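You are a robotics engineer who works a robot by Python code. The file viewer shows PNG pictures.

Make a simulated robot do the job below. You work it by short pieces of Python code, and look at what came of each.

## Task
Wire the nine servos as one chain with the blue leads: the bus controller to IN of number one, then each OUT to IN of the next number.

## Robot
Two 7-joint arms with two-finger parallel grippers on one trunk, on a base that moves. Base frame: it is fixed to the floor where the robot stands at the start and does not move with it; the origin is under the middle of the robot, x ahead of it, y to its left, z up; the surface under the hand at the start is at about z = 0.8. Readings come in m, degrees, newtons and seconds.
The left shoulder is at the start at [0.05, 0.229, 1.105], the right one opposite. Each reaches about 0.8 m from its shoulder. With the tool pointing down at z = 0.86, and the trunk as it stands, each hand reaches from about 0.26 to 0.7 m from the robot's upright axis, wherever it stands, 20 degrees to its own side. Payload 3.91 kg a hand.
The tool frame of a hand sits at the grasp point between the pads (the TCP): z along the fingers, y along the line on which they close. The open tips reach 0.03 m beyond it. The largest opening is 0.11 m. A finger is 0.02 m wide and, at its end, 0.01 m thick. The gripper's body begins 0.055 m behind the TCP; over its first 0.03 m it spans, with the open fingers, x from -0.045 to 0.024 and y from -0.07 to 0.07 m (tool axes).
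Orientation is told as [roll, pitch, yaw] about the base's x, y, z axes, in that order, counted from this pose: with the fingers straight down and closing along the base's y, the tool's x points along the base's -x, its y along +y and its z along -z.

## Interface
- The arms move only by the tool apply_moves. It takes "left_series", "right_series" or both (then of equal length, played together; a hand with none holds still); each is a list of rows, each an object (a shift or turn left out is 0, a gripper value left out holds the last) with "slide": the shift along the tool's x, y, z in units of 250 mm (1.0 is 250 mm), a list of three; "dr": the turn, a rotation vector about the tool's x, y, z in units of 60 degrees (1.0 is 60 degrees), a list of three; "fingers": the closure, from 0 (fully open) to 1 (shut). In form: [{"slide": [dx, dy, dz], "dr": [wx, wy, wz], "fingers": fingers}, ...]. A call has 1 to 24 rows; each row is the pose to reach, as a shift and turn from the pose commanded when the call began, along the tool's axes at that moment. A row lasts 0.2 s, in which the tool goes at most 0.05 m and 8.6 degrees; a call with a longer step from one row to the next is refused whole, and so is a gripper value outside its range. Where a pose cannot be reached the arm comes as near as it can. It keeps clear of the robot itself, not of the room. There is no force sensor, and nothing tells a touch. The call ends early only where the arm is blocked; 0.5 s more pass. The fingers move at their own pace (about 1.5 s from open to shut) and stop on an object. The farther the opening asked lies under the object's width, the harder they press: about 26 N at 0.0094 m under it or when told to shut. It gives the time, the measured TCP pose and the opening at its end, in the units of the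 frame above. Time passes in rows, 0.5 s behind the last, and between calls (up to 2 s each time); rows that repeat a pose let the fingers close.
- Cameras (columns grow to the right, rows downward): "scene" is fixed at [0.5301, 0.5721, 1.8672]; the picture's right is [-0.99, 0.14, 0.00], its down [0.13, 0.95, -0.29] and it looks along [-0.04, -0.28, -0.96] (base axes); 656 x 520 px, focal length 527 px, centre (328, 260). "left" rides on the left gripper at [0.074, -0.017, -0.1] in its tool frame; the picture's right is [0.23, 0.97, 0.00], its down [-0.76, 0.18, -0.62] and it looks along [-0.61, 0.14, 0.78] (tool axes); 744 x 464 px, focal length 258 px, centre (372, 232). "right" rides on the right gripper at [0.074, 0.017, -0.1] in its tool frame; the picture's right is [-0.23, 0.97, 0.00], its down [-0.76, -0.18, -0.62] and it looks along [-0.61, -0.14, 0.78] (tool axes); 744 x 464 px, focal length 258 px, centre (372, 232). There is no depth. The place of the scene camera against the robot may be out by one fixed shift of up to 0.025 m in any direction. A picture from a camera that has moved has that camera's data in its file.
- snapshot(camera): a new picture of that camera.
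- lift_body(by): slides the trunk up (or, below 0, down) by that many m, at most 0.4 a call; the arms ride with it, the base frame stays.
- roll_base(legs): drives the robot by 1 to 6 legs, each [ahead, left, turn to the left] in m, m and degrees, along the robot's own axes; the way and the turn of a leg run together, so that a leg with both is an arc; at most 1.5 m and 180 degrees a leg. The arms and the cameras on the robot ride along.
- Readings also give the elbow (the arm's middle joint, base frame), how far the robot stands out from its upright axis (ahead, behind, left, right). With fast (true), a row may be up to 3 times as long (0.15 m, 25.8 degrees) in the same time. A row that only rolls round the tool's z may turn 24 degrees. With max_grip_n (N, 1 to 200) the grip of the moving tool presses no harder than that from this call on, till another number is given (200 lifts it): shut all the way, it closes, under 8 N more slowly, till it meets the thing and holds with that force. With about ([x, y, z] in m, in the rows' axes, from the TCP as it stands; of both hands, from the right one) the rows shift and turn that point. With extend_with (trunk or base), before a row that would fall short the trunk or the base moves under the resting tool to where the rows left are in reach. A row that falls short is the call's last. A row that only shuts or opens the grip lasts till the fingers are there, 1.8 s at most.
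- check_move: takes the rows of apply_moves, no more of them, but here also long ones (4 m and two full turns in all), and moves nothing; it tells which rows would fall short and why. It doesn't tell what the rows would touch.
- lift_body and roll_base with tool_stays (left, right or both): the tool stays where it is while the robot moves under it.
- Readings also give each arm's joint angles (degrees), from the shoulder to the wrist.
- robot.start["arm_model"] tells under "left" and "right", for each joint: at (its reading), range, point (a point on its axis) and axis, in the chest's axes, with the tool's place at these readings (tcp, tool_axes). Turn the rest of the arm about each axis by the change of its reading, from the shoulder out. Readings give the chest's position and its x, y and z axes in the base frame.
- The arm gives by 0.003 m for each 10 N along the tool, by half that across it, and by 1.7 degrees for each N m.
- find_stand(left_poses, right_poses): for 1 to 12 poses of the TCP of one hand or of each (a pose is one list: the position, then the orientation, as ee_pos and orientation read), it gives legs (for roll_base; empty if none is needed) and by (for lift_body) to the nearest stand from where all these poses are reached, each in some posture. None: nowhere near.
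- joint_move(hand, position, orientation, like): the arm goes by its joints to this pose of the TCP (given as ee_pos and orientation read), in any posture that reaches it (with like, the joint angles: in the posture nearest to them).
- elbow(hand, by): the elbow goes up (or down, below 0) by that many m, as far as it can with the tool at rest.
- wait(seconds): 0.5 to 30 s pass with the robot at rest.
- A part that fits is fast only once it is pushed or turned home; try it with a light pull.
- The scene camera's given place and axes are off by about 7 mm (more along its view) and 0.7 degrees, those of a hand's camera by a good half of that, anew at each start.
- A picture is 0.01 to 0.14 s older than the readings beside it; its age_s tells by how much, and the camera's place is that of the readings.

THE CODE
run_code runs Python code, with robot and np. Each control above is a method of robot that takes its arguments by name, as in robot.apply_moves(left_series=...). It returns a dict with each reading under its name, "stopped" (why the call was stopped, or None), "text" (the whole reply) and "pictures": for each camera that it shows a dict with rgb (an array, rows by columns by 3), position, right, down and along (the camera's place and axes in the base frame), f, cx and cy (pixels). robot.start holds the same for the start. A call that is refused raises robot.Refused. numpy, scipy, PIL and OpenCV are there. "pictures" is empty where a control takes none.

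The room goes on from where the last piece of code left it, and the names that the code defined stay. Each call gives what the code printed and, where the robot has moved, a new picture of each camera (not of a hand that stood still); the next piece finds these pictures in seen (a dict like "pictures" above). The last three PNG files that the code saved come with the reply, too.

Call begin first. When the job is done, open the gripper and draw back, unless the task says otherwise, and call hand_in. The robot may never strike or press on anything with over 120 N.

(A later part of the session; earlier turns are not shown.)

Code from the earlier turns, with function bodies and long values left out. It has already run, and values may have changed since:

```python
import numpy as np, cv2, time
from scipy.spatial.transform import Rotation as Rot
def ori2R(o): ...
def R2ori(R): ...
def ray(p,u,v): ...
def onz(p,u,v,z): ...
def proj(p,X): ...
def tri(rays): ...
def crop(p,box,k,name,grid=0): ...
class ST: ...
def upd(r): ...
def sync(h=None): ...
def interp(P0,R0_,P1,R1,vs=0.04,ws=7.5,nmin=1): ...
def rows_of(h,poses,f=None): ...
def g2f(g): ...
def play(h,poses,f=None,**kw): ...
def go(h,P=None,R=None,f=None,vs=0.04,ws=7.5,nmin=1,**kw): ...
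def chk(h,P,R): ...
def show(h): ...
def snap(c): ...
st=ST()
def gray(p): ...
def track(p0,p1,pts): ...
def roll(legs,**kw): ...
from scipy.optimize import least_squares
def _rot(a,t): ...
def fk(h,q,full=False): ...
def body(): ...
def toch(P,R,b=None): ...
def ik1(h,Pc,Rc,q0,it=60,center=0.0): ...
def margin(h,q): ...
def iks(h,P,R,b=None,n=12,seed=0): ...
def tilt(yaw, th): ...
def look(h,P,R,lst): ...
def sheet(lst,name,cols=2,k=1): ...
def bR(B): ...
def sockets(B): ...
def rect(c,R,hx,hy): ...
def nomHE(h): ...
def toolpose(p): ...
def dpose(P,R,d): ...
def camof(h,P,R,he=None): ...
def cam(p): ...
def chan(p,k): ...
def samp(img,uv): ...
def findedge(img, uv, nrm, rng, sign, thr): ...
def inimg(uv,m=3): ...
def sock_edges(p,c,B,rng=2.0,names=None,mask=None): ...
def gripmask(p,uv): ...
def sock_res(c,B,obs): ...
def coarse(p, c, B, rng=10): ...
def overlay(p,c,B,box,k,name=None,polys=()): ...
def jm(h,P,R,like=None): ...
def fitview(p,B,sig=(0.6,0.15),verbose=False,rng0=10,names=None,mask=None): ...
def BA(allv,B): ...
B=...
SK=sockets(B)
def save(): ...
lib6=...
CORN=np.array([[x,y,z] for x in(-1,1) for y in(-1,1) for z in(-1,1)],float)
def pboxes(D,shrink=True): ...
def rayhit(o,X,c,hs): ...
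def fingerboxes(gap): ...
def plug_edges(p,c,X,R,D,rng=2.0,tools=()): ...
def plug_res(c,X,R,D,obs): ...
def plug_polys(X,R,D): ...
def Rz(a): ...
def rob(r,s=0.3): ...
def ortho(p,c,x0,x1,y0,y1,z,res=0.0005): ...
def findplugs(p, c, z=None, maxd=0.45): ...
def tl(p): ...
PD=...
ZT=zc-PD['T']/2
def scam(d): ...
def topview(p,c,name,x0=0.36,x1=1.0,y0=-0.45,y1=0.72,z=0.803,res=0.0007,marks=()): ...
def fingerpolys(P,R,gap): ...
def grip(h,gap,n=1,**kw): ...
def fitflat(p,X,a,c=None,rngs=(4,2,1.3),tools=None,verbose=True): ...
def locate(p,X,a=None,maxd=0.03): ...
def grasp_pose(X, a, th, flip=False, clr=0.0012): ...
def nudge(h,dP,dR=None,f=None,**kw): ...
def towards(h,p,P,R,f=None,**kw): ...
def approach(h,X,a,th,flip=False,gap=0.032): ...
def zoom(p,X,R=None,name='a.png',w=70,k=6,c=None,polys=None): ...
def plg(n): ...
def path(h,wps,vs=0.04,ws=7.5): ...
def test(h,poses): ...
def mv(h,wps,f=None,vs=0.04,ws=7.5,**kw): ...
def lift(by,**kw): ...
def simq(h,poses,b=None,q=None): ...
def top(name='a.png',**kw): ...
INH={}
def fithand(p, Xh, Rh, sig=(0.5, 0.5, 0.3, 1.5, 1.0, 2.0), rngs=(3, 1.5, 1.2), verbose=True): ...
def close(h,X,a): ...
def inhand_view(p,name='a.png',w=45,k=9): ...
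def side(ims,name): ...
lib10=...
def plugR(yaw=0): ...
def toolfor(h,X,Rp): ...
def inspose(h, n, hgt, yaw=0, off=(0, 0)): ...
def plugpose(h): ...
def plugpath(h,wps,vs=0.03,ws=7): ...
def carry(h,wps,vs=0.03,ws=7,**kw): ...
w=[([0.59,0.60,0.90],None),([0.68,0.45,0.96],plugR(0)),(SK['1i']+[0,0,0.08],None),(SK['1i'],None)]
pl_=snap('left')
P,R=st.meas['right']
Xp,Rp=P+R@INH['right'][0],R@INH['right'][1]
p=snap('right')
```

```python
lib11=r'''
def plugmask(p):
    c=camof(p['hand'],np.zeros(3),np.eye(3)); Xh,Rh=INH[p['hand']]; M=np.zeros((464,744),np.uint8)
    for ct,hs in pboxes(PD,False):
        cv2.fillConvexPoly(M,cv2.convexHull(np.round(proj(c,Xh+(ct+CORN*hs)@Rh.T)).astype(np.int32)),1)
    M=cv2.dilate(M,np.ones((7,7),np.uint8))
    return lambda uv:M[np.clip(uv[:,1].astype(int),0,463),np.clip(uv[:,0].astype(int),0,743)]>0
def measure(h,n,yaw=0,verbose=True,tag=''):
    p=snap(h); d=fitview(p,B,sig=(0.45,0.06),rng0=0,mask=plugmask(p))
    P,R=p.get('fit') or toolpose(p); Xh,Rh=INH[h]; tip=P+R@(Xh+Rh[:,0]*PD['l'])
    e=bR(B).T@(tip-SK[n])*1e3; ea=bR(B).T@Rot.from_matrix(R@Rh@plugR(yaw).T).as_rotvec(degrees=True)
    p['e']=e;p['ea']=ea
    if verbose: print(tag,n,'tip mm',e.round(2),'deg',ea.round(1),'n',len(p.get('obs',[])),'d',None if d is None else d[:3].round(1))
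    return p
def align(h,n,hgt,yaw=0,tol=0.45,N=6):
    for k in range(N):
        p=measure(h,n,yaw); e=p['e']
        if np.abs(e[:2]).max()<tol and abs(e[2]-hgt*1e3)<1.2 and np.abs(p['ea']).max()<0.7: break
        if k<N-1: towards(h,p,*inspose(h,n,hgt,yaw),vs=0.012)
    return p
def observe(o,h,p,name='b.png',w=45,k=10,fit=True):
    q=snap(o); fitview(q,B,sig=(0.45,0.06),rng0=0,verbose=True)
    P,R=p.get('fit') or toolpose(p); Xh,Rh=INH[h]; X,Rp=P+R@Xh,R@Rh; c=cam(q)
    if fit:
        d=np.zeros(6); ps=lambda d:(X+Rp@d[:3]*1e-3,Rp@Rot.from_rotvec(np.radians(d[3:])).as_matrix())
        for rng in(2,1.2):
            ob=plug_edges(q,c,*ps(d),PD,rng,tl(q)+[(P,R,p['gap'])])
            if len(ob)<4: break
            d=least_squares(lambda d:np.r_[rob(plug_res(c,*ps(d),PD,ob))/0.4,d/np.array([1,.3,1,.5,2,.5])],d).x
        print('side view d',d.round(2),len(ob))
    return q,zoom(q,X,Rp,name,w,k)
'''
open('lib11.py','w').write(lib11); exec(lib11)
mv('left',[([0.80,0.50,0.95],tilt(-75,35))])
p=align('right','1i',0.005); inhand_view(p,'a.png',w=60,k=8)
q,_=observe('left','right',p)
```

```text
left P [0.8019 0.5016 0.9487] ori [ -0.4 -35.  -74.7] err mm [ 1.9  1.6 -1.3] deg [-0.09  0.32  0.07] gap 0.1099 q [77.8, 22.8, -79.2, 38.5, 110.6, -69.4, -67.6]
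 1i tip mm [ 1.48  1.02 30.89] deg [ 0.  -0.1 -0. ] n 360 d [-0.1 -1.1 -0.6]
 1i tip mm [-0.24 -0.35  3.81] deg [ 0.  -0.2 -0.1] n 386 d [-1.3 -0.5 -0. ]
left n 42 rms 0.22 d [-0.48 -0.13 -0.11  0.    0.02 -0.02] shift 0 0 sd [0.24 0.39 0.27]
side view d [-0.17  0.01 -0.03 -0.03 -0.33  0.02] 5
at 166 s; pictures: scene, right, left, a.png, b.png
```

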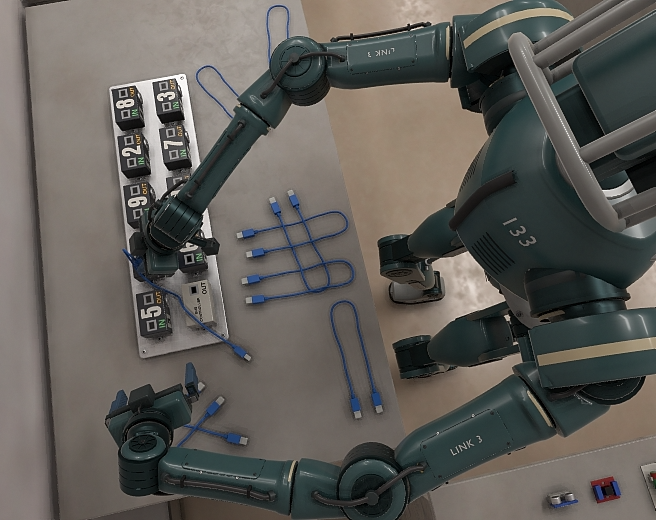

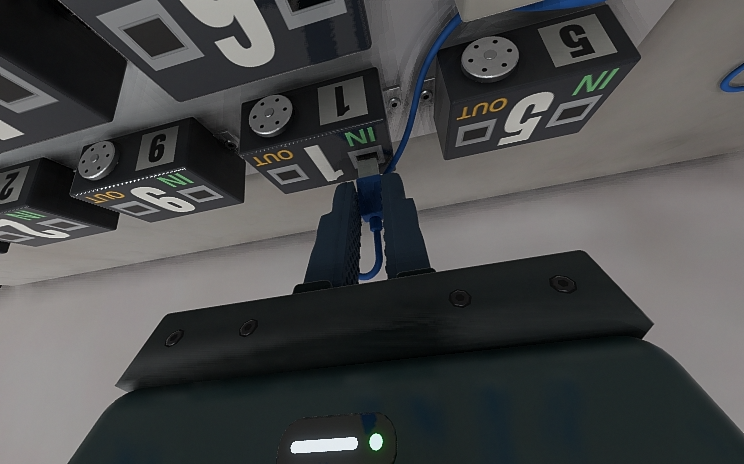

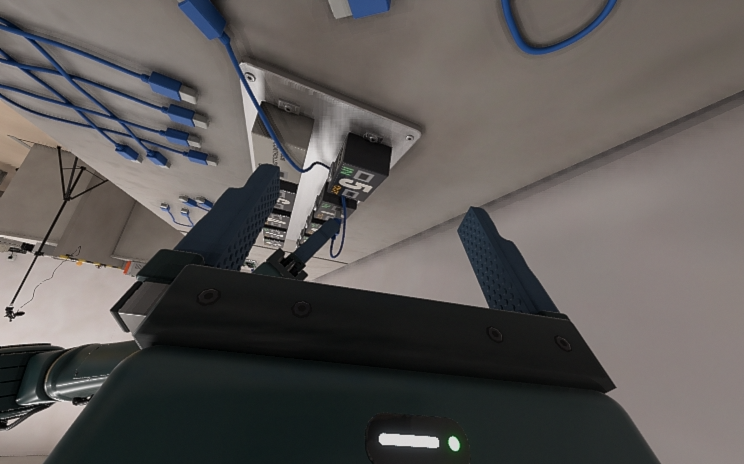

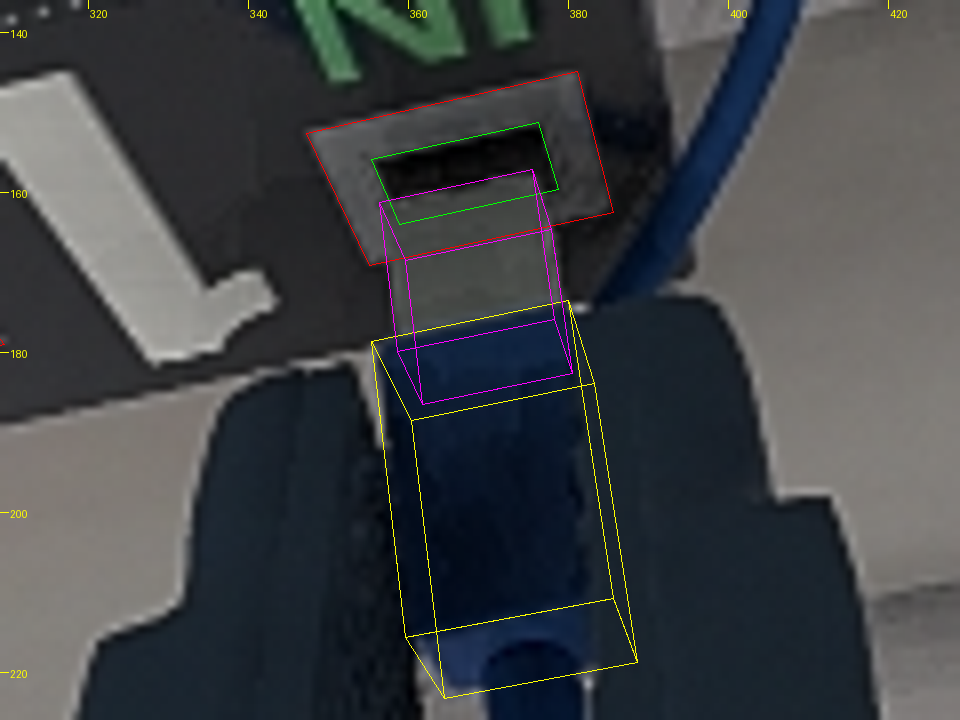

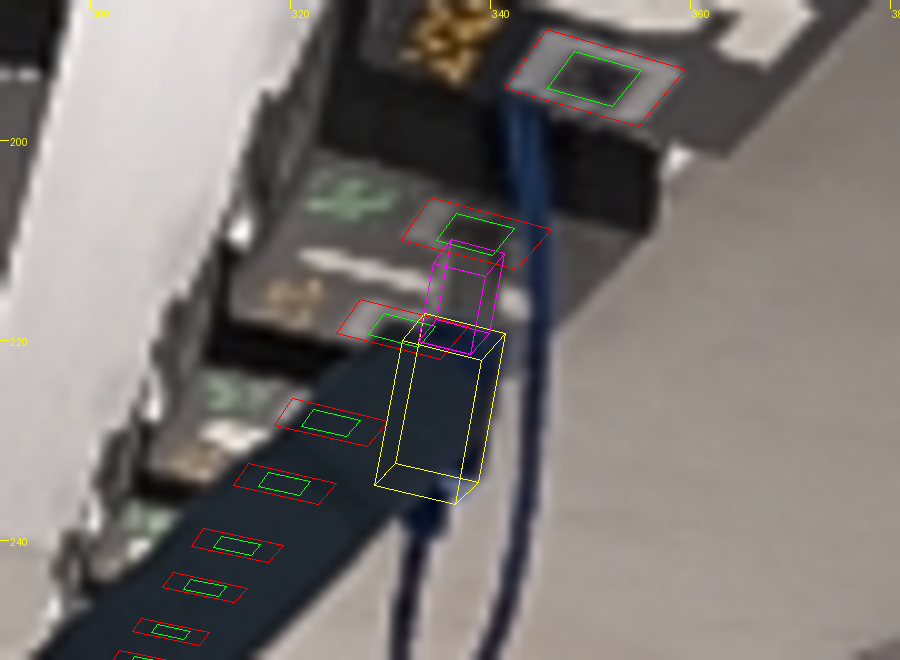

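```python
h='right'; n='1i'; z0=p['e'][2]; tot=0
for dz in [3,3,3,3,3,2]:
    nudge(h,np.array([0,0,-dz*1e-3])); tot+=dz
    p=measure(h,n,tag='cmd z %.1f'%(z0-tot)); r=fithand(p,*INH[h],sig=(2,0.5,0.3,1.5,1,2),rngs=(2,1.2))
    if p['e'][2]-(z0-tot)>2.5: print('blocked'); break
inhand_view(p,'a.png',w=60,k=8); q,_=observe('left','right',p,fit=False)
```

```text
cmd z 0.8 1i tip mm [-1.5  -0.23  1.67] deg [ 0.1 -0.2 -0.1] n 387 d [-0.5 -0.3 -0.1]
in hand d [ 0.02  0.01 -0.01 -0.71  0.78 -0.75] n 25 rms 0.14
cmd z -2.2 1i tip mm [-0.62 -0.47 -0.96] deg [ 0.1 -0.5 -0. ] n 378 d [ 0.3 -0.7 -0.1]
in hand d [ 0.04 -0.09  0.01 -0.45  0.02 -0.5 ] n 15 rms 0.09
cmd z -5.2 1i tip mm [-0.64 -0.18 -3.  ] deg [ 0.1 -0.7  0.1] n 378 d [-0.5  0.1 -0.5]
in hand d [ 0.14 -0.08  0.05 -0.37 -0.74  0.34] n 22 rms 0.29
cmd z -8.2 1i tip mm [-0.61 -0.16 -5.86] deg [ 0.1 -0.3  0.1] n 378 d [-1.1  0.1  0.1]
in hand d [-0.09 -0.07 -0.03 -0.21  0.66  0.61] n 14 rms 0.21
cmd z -11.2 1i tip mm [-0.58 -0.21 -6.4 ] deg [ 0.  -0.3  0.2] n 377 d [-0.4 -0.5 -0.2]
held plug not seen
blocked
left n 42 rms 0.15 d [-0.66 -0.13 -0.22  0.    0.02 -0.03] shift 0 0 sd [0.24 0.39 0.27]
at 170 s; pictures: scene, right, a.png, b.png
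```

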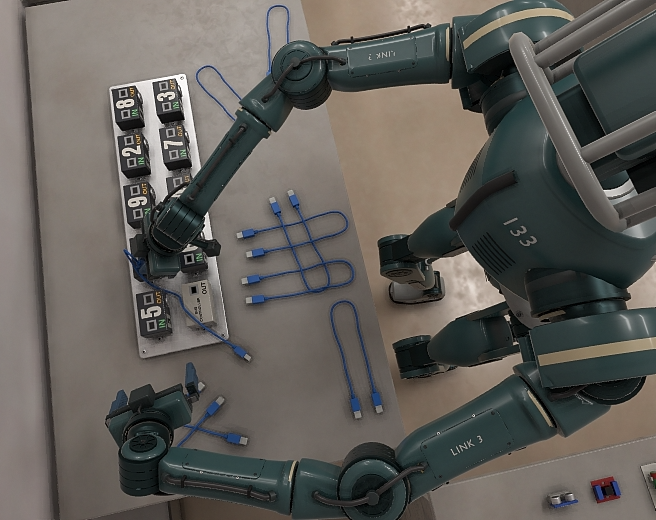

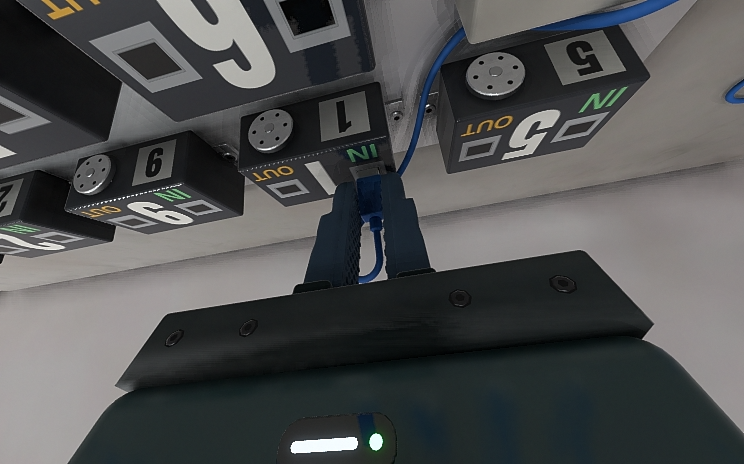

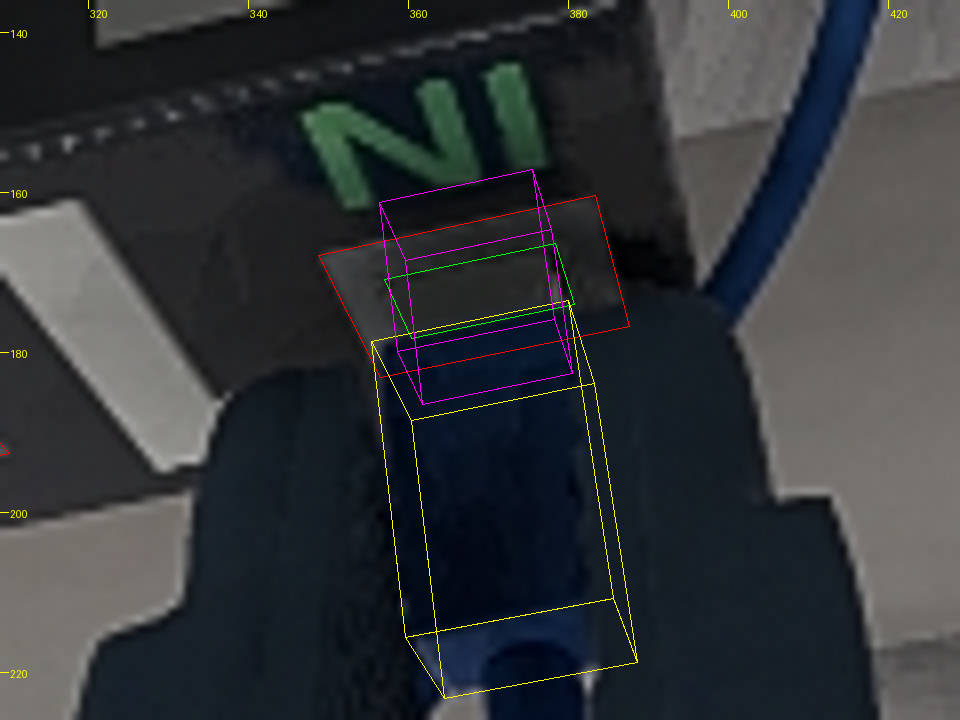

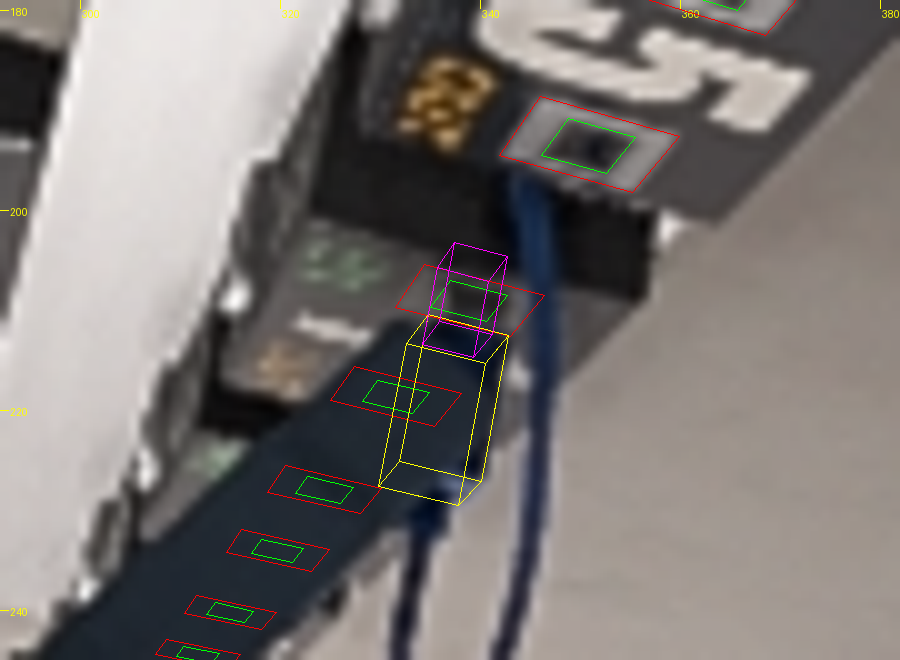

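```python
ims=[]
for dz in [2,2,2]:
    nudge(h,np.array([0,0,-dz*1e-3])); tot+=dz
    p=measure(h,n,tag='cmd z %.1f'%(z0-tot)); ims.append(inhand_view(p,None,w=45,k=6))
    if p['e'][2]-(z0-tot)>9: print('blocked'); break
side(ims,'a.png'); show(h)
```

```text
cmd z -13.2 1i tip mm [-0.56 -0.1  -7.75] deg [-0.2 -0.7  0.1] n 377 d [-0.6 -0.6 -0.2]
cmd z -15.2 1i tip mm [-0.55 -0.1  -7.77] deg [-0.2 -0.7  0.1] n 378 d [-0.5 -0.6 -0.1]
cmd z -17.2 1i tip mm [ -0.54   0.13 -12.03] deg [-0.  -0.6  0.1] n 376 d [-0.5 -0.   0.5]
right P [0.8255 0.2553 0.8798] ori [ -0.4 -33.5   4.9] err mm [-0.1  1.   3.3] deg [ 0.06 -0.72  0.07] gap 0.014 q [80.1, 10.5, -103.4, 52.8, 63.5, -48.5, 53.2]
at 172 s; pictures: scene, right, a.png
```

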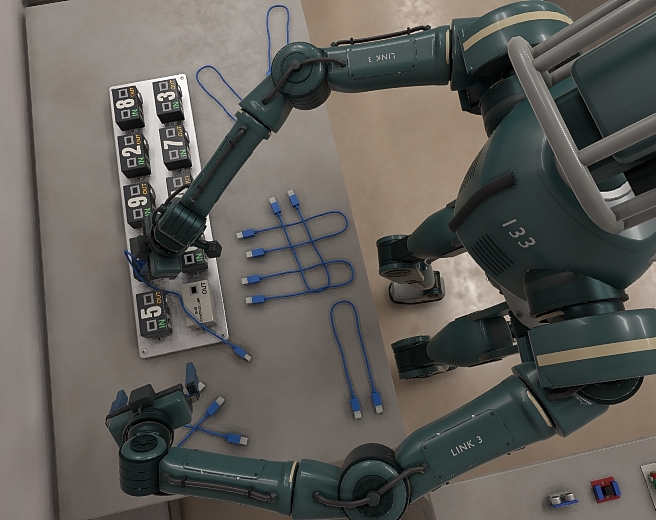

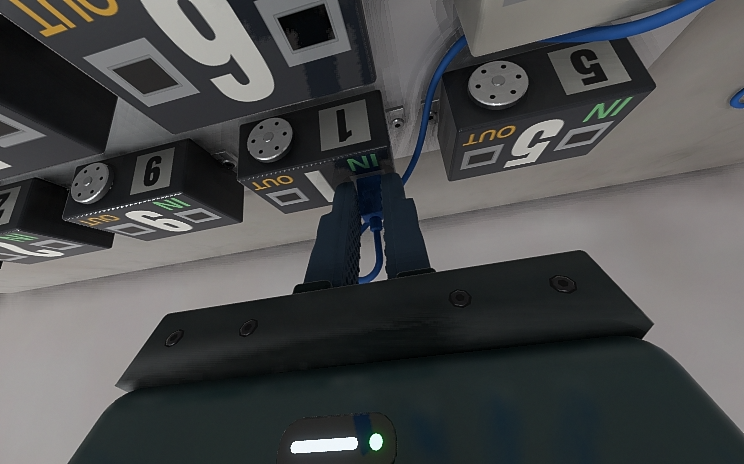

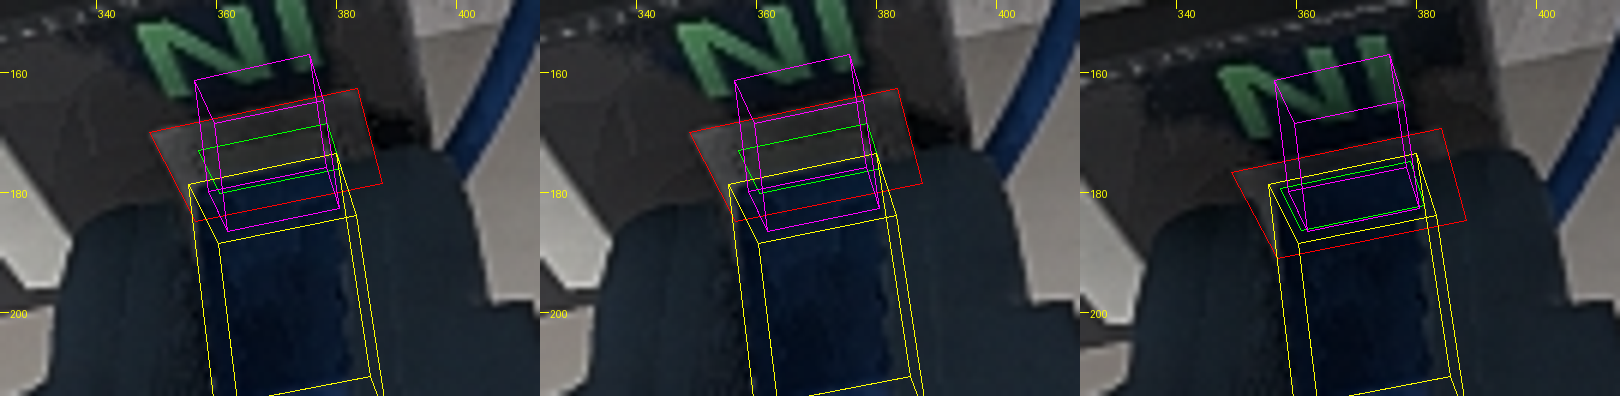

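```python
for dz in [2,1.5,-8,-2,-2,-1.5]:
    nudge(h,np.array([0,0,-dz*1e-3])); tot+=dz
    p=measure(h,n,tag='cmd z %.1f'%(z0-tot))
    if dz<0 and p['e'][2]>-11: print('moved out'); break
inhand_view(p,'a.png',w=45,k=8); show(h)
```

```text
cmd z -19.2 1i tip mm [ -0.51   0.13 -12.19] deg [ 0.  -0.8  0.2] n 377 d [-0.5 -0.   0.3]
cmd z -20.7 1i tip mm [ -0.56   0.16 -12.22] deg [ 0.1 -0.7  0.2] n 377 d [-0.5 -0.1  0.5]
cmd z -12.7 1i tip mm [ -0.63   0.15 -12.24] deg [ 0.  -0.4  0.2] n 377 d [-0.1 -0.   1.2]
cmd z -10.7 1i tip mm [ -0.63   0.15 -12.24] deg [-0.  -0.3  0.1] n 377 d [-0.1 -0.1  1.1]
cmd z -8.7 1i tip mm [ -0.64   0.13 -12.22] deg [ 0.1 -0.1  0.2] n 377 d [-0.2  0.   0.4]
cmd z -7.2 1i tip mm [ -0.67   0.15 -12.2 ] deg [0.1 0.  0.2] n 377 d [-0.3 -0.4  0.7]
right P [0.8259 0.2553 0.8799] ori [ -0.2 -32.8   4.9] err mm [ 0.3  1.  -6.6] deg [ 0.17 -0.01  0.18] gap 0.014 q [80.2, 10.6, -102.9, 52.9, 64.1, -49.2, 52.5]
at 174 s; pictures: scene, a.png
```

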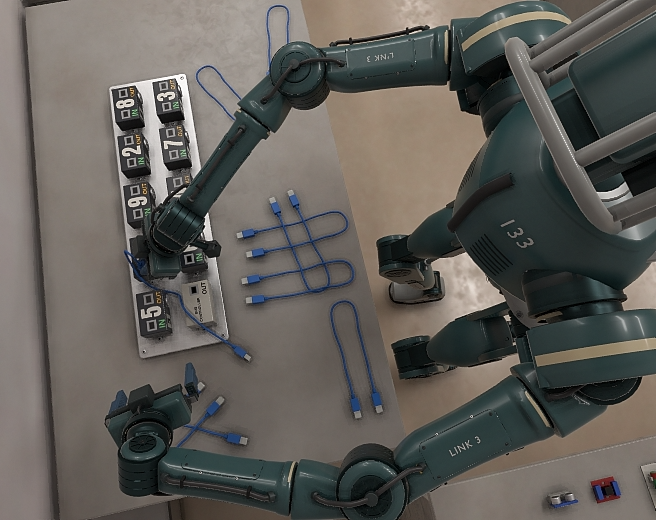

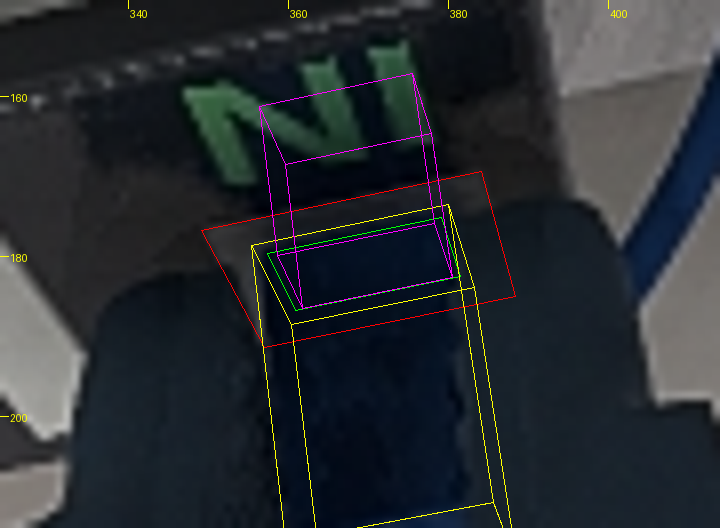

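```python
nudge(h,np.array([0,0,-0.0055])); grip(h,0.034); print(st.gap[h])
nudge(h,-st.cmd[h][1][:,2]*0.06,vs=0.015); p=snap(h); fitview(p,B,sig=(0.45,0.06),rng0=0,verbose=True)
zoom(p,SK['1i']+[0,0,0.0006],plugR(0),'a.png',w=70,k=7); top('b.png',x0=0.45,x1=0.95,y0=0.1,y1=0.7,res=0.0006,z=0.82)
```

```text
0.0339
right n 434 rms 0.22 d [-0.18 -0.29  0.36 -0.05 -0.02 -0.01] shift 0 0 sd [0.05 0.05 0.05]
at 177 s; pictures: scene, right, a.png, b.png
```

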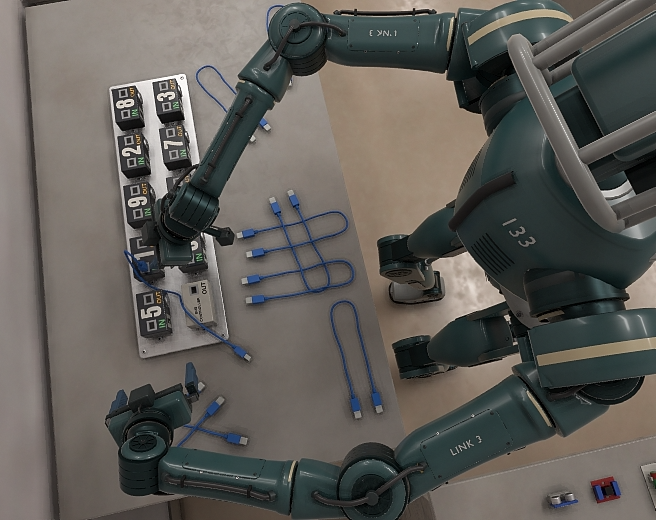

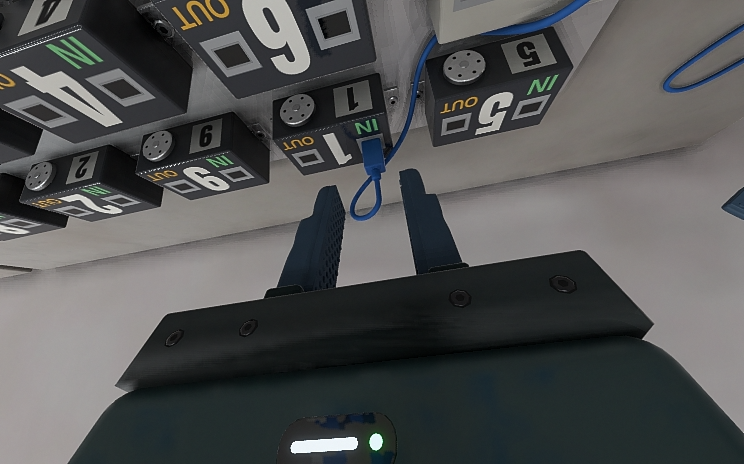

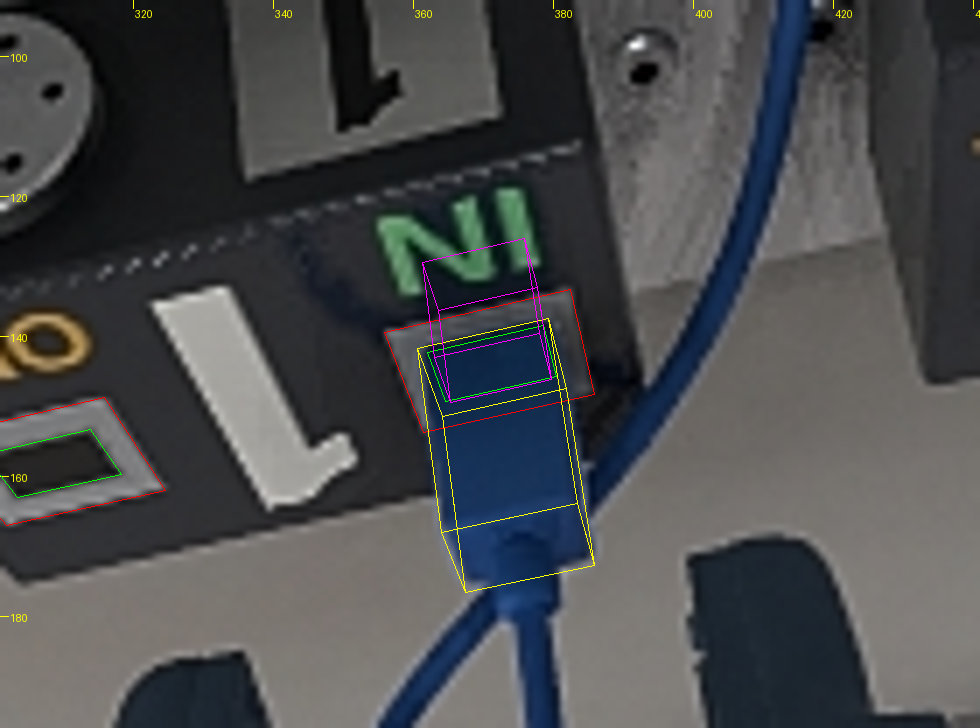

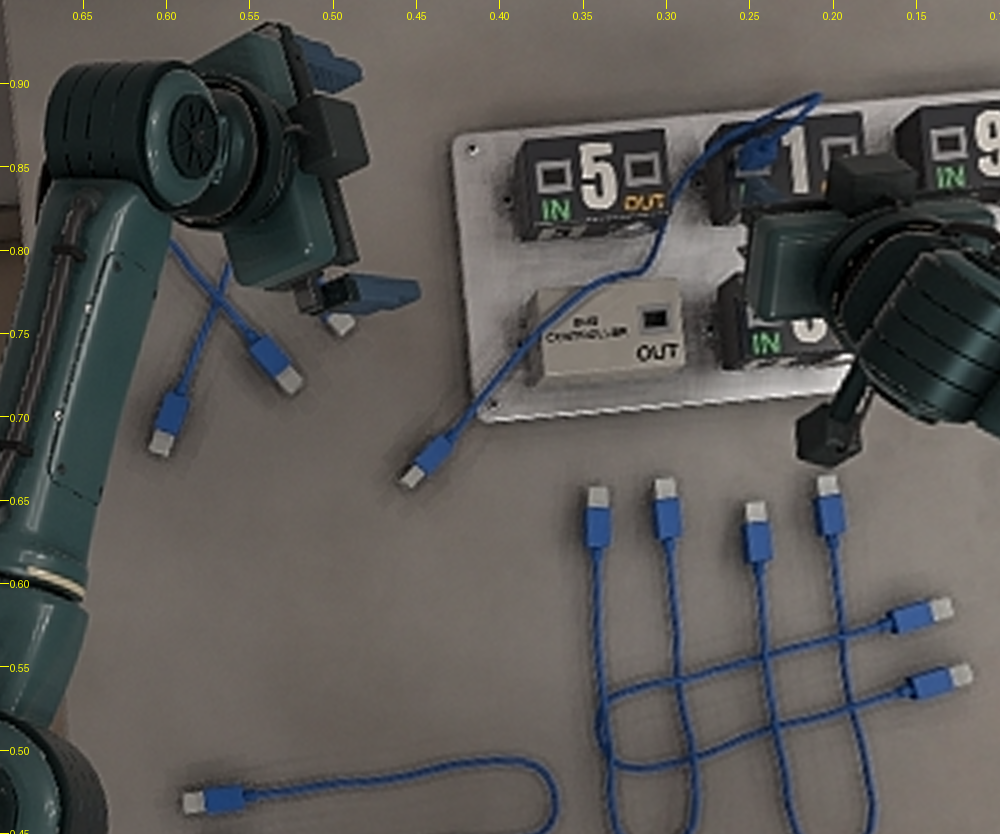

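```python
mv('right',[([0.70,0.20,1.05],None),([0.58,0.10,1.05],None)])
X=np.array([0.667,0.447,ZT+0.006]); P,R=grasp_pose(X,135,0,True)
mv('left',[([0.74,0.52,1.0],None),(P+[0,0,0.07],R)],f=g2f(0.034))
p=snap('left'); r=locate(p,X); zoom(p,r[0],Rz(r[1]),w=50,k=9)
```

```text
right P [0.58   0.0998 1.0539] ori [ -0.4 -33.2   4.8] err mm [ 0.  -0.2  3.9] deg [ 0.03 -0.42 -0.03] gap 0.0339 q [102.3, 66.6, -99.0, 133.3, 64.8, -73.9, 66.8]
left P [0.6729 0.4371 0.9033] ori [  0.3  -0.2 -44.9] err mm [-2.6 -1.4  0.7] deg [ 0.07 -0.35  0.1 ] gap 0.0341 q [84.0, 22.8, -100.1, 76.8, 87.0, -76.5, 9.6]
plug [0.6718 0.444  0.8068] 142.3 n 28 rms 0.59
at 182 s; pictures: scene, right, left, a.png
```

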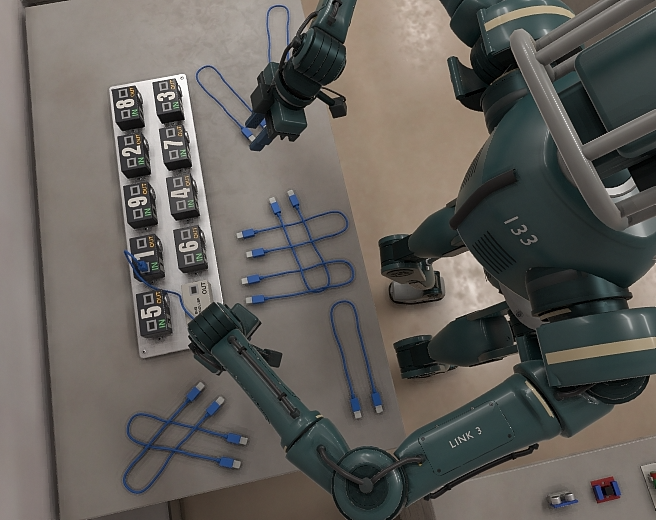

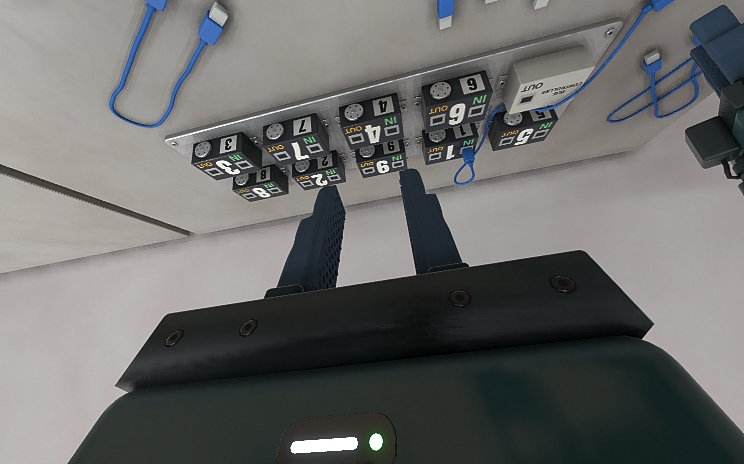

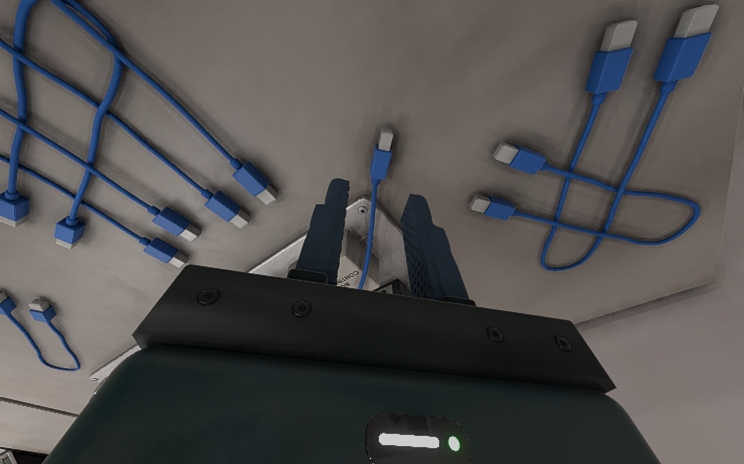

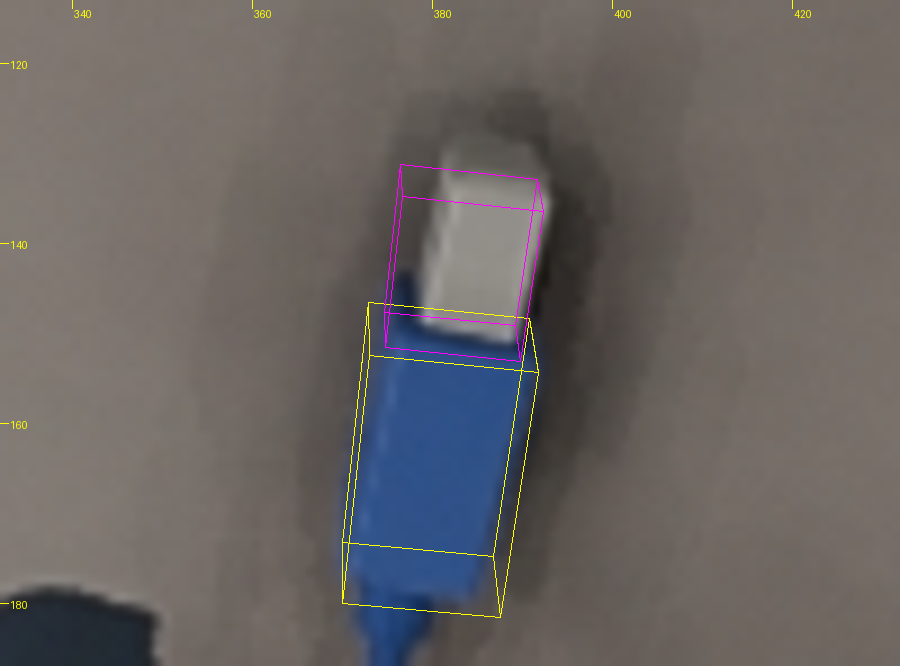

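```python
lib12=r'''
if 'PD0' not in globals(): PD0=dict(PD)
def setmode(edge):
    PD.update(PD0); st.edge=edge
    if edge: PD.update(W=PD0['T'],T=PD0['W'],w=PD0['t'],t=PD0['w'])
def lying(x):
    # x: x mm, y mm, yaw, pitch (nose down +), roll; the lowest corner rests on the table
    R=Rot.from_euler('ZYX',[x[2],x[3],x[4]],degrees=True).as_matrix()
    V=np.vstack([np.array([-PD['L']/2,0,0])+CORN*np.array([PD['L'],PD['W'],PD['T']])/2,np.array([PD['l']/2,0,0])+CORN*np.array([PD['l'],PD['w'],PD['t']])/2])
    return np.array([x[0]*1e-3,x[1]*1e-3,ZT-(V@R.T)[:,2].min()]),R
def fitlying(p,X,a,rngs=(4,2.5,1.5,1.2),sp=6,sr=6):
    c=cam(p); x=np.array([X[0]*1e3,X[1]*1e3,a,0.3,0.3]); tools=tl(p)
    for rng in rngs:
        o=plug_edges(p,c,*lying(x),PD,rng,tools)
        if len(o)<8: return None
        x0=x.copy()
        x=least_squares(lambda x:np.r_[rob(plug_res(c,*lying(x),PD,o))/0.4,(x-x0)[:3]*0.1,x[3]/sp,x[4]/sr],x).x
    r=plug_res(c,*lying(x),PD,o); return x,float(np.sqrt(np.mean(r**2))),len(o)
def identify(p,X,maxd=0.03,name='a.png',guess=None):
    setmode(False)
    if guess is None:
        pls=[q for q in findplugs(p,cam(p)) if np.linalg.norm(q[0][:2]-np.array(X)[:2])<maxd]
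        if not pls: raise RuntimeError('no plug near')
        q=min(pls,key=lambda q:np.linalg.norm(q[0][:2]-np.array(X)[:2]))
    else: q=(np.array(X),guess)
    res=[]
    for e in(False,True):
        setmode(e); r=fitlying(p,*q)
        if r: print('edge' if e else 'flat',r[0].round(1),'rms %.2f n %d'%r[1:]); res.append((r[1]+4/r[2],e,r[0]))
    _,e,x=min(res,key=lambda r:r[0]); setmode(e); X,R=lying(x)
    if name: zoom(p,X,R,name,w=40,k=7)
    return X,x[2]
def approach(h,X,a,th,flip=False,gap=0.032,steps=(0.02,0.005,0.0),lim=0.6):
    def see(p,X,a,rngs):
        r=fitlying(p,X,a,rngs,sp=3,sr=3)
        if r is None or r[1]>lim: print('poor fit',r); return None
        return lying(r[0])[0],r[0][2],r
    for dz in steps:
        p=snap(h); r=see(p,X,a,(4,2.5,1.3))
        if r is None: zoom(p,X,Rz(a),'a.png',w=50,k=7); raise RuntimeError('bad plug fit')
        X,a,_=r; P,R=grasp_pose(X,a,th,flip); towards(h,p,P+[0,0,dz],R,f=g2f(gap),vs=0.015)
    for k in range(4):
        p=snap(h); r=see(p,X,a,(2.5,1.3))
        if r is not None: X,a,_=r
        P,R=grasp_pose(X,a,th,flip); e=Rz(a).T@(toolpose(p)[0]-P)*1e3
        if np.abs(e).max()<(0.9 if th else 1.5) or k==3: break
        towards(h,p,P,R)
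    print('grasp err',e.round(1),'plug',None if r is None else (r[2][0].round(1),round(r[2][1],2),r[2][2]))
    st.pitch=0 if r is None else r[2][0][3]
    return p,X,a
def close(h,X,a):
    play(h,[st.cmd[h]],1.0); p=snap(h); P,R=toolpose(p)
    r=fitlying(p,X,a,(3,1.5,1.2),sp=1.5,sr=0.5)
    x=r[0] if r is not None and r[1]<0.6 else np.array([X[0]*1e3,X[1]*1e3,a,0,0])
    X,Rp=lying(x); Xh,Rh=R.T@(X-P),R.T@Rp
    # the pads square the plug's sides to the closing line
    y=np.array([0,np.sign(Rh[1,1]),0.]); ax=Rh[:,0]*[1,0,1]; ax/=np.linalg.norm(ax); INH[h]=(Xh,np.array([ax,y,np.cross(ax,y)]).T); st.ref[h]=p
    print('gap',st.gap[h],'fit',None if r is None else (x.round(1),round(r[1],2),r[2]),'in tool',(Xh*1e3).round(1),'angle',np.degrees(np.arctan2(ax[0],ax[2])).round(1))
    return p
def laydown(h,via,X,a,lift=0.012,gap=0.034,up=0.06):
    X0,Rp0=plugpose(h); a0=np.degrees(np.arctan2(Rp0[1,0],Rp0[0,0])); Rp=Rz(a-a0)@Rp0
    w=[(X0+[0,0,lift],None)]+[(np.array([v[0],v[1],X0[2]+(v[3] if len(v)>3 else lift)]),Rz(v[2]-a0)@Rp0) for v in via]+[(np.array([X[0],X[1],X0[2]+lift]),Rp)]
    zt=st.meas[h][0][2]
    carry(h,w,vs=0.02); nudge(h,np.array([0,0,zt+0.003-st.meas[h][0][2]])); nudge(h,np.array([0,0,zt-st.meas[h][0][2]]))
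    grip(h,gap); nudge(h,np.array([0,0,up]),vs=0.02); return snap(h)
'''
open('lib12.py','w').write(lib12); exec(lib12)
X,a=identify(p,r[0])
p,X,a=approach('left',X,a,0,True); p=close('left',X,a)
```

```text
flat [671.8 444.5 139.3   1.9  -3.9] rms 0.53 n 28
edge [671.8 444.8 135.5   6.6  -1.5] rms 0.30 n 40
grasp err [0.4 0.8 1.5] plug (array([672.7, 444. , 136.2,  -0. ,  -0.5]), 0.43, 42)
gap 0.012 fit (array([672.1, 443.2, 137.7,   0.5,  -0.2]), 0.44, 23) in tool [11.4 -0.1 26.1] angle 89.5
at 185 s; pictures: scene, left, a.png
```

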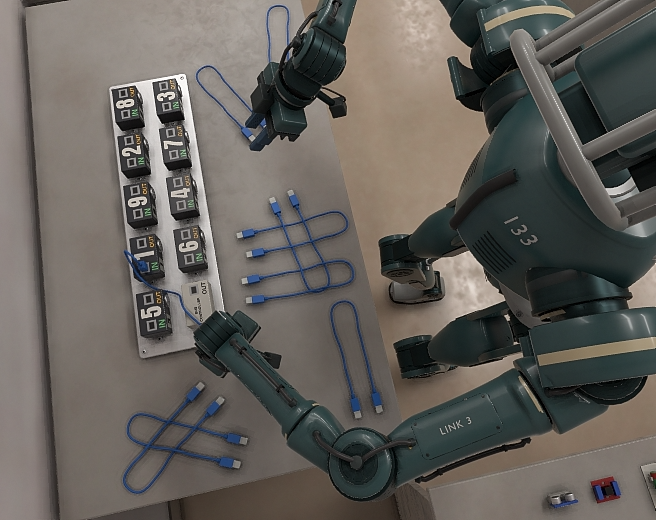

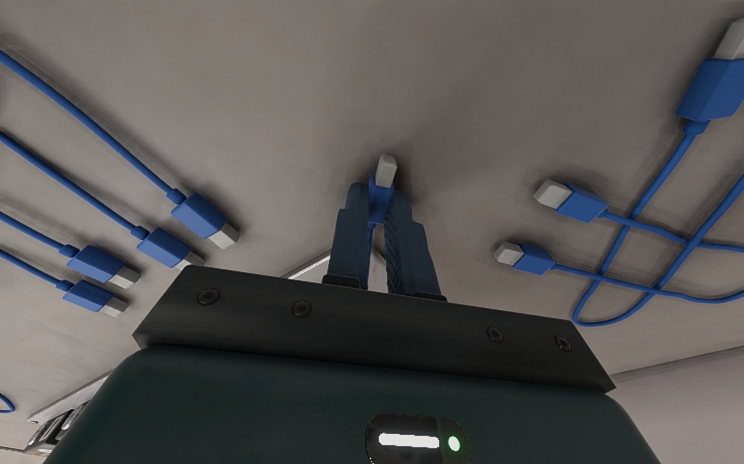

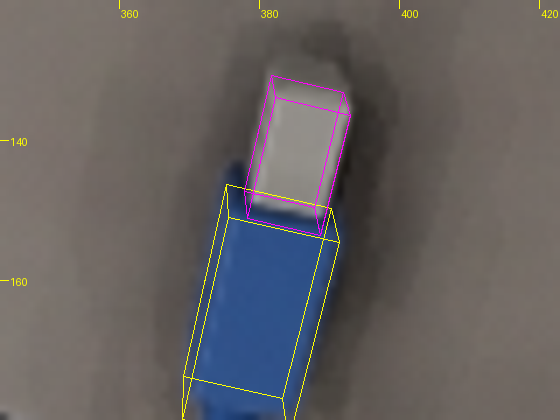

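```python
p=laydown('left',[],[0.62,0.452],92); X,a=identify(p,[0.62,0.452])
mv('left',[([0.58,0.70,1.05],tilt(-40,20))])
top('b.png',x0=0.45,x1=0.95,y0=0.1,y1=0.7,res=0.0008,z=0.81)
```

```text
left P [0.6212 0.4416 0.8459] ori [  0.1   0.2 -88.1] err mm [0.7 1.1 0.1] deg [ 0.08 -0.09 -0.1 ] gap 0.012 q [79.6, 26.4, -105.2, 86.8, 81.0, -69.9, -25.4]
flat [623.4 449.2  99.3   0.2  -1.8] rms 0.29 n 27
edge [623.7 449.3  95.4   5.2  -1.7] rms 0.18 n 42
left P [0.5805 0.699  1.049 ] ori [ -0.3 -20.2 -39.8] err mm [ 0.5 -1.  -1. ] deg [-0.34  0.03  0.1 ] gap 0.0339 q [94.2, 81.9, -89.5, 109.8, 96.8, -74.6, -12.8]
at 192 s; pictures: scene, left, a.png, b.png
```

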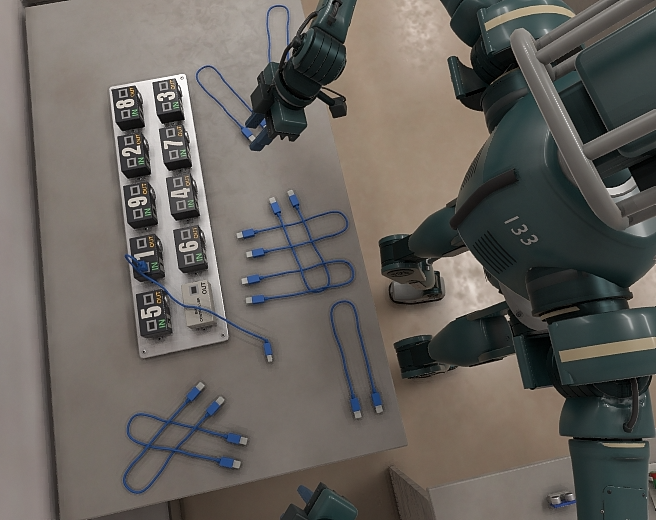

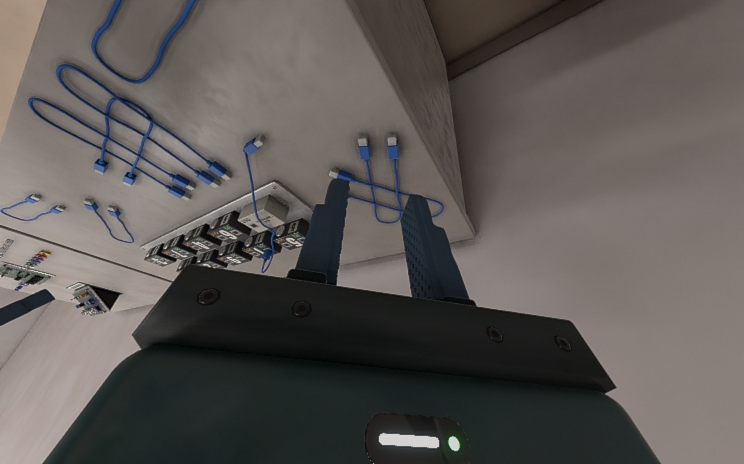

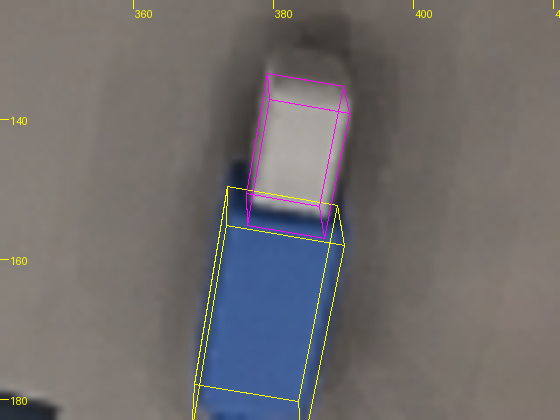

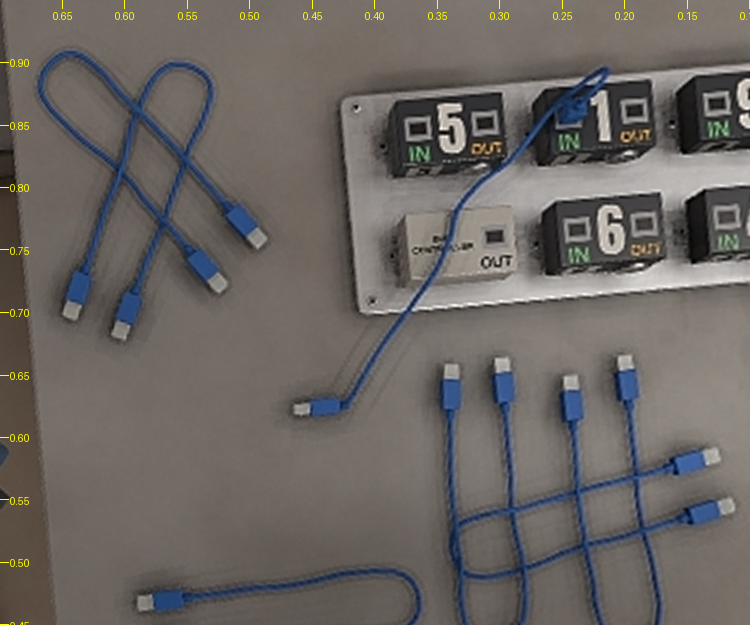

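```python
lib6=lib6.replace("if b==1 and 0 in ax and CORN[i][0]<0: continue","if b==1 and 0 in ax and (CORN[i][0]<0 or o[0]>D['l']): continue"); open('lib6.py','w').write(lib6); exec(lib6)
lib13=r'''
def pick(h,X,a,via=(),th=57,flip=False,gap=0.032,hov=0.055,stop=False,guess=False,lim=0.6):
    P,R=grasp_pose(X,a,th,flip)
    mv(h,list(via)+[(P+[0,0,hov],R)],f=g2f(gap))
    p=snap(h); X,a=identify(p,X,guess=a if guess else None,name='a.png' if stop else None)
    if stop: return X,a
    return take(h,X,a,th,flip,gap,lim)
def take(h,X,a,th=57,flip=False,gap=0.032,lim=0.6):
    p,X,a=approach(h,X,a,th,flip,gap,lim=lim); p=close(h,X,a)
    e=st.gap[h]<0.013
    if not 0.0105<st.gap[h]<0.0148: raise RuntimeError('odd gap')
    if e!=st.edge: print('MODE WRONG'); setmode(e); p=close(h,X,a)
    inhand_view(p,'a.png',w=40,k=7); return X,a
'''
open('lib13.py','w').write(lib13); exec(lib13)
X,a=pick('right',X,a,via=[([0.58,0.22,1.02],tilt(-80,0))])
w=[(X+[0,0,0.05],None),([0.67,0.38,0.93],plugR(0)),([0.72,0.33,0.94],plugR(90)),(SK['Co']+[0,0,0.05],None),(SK['Co'],None)]
print(test('right',plugpath('right',w)))
```

```text
right P [0.6273 0.4145 0.8831] ori [  0.   57.  -84.5] err mm [ 0.4 -0.7  1.6] deg [-0.    0.    0.07] gap 0.0321 q [54.9, 17.0, -74.4, 72.2, 107.2, -47.6, 114.3]
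flat [622.7 453.   96.7  -4.4   0.7] rms 0.26 n 30
edge [624.1 452.6  94.8  -1.7   0.3] rms 0.20 n 44
poor fit (array([628.0974, 447.9715,  79.5555,   1.4846,   2.4292]), 0.700819500240465, 48)
grasp err [ 0.8  0.  -0.4] plug None
gap 0.0118 fit (array([626.9, 447.7,  85.6,   0. ,   0.1]), 0.17, 25) in tool [ 1.8  0.5 36. ] angle 33.3
right hand would fall short: row 17, 18, 19 (row 17: joint 5, 7 at its end (1 is at the shoulder); short by 0.004 m and 105.0 degrees; another posture of the arm reaches the last pose; with extend_with the robot looks for a place from which the rows are in reach)
at 202 s; pictures: scene, right, a.png
```

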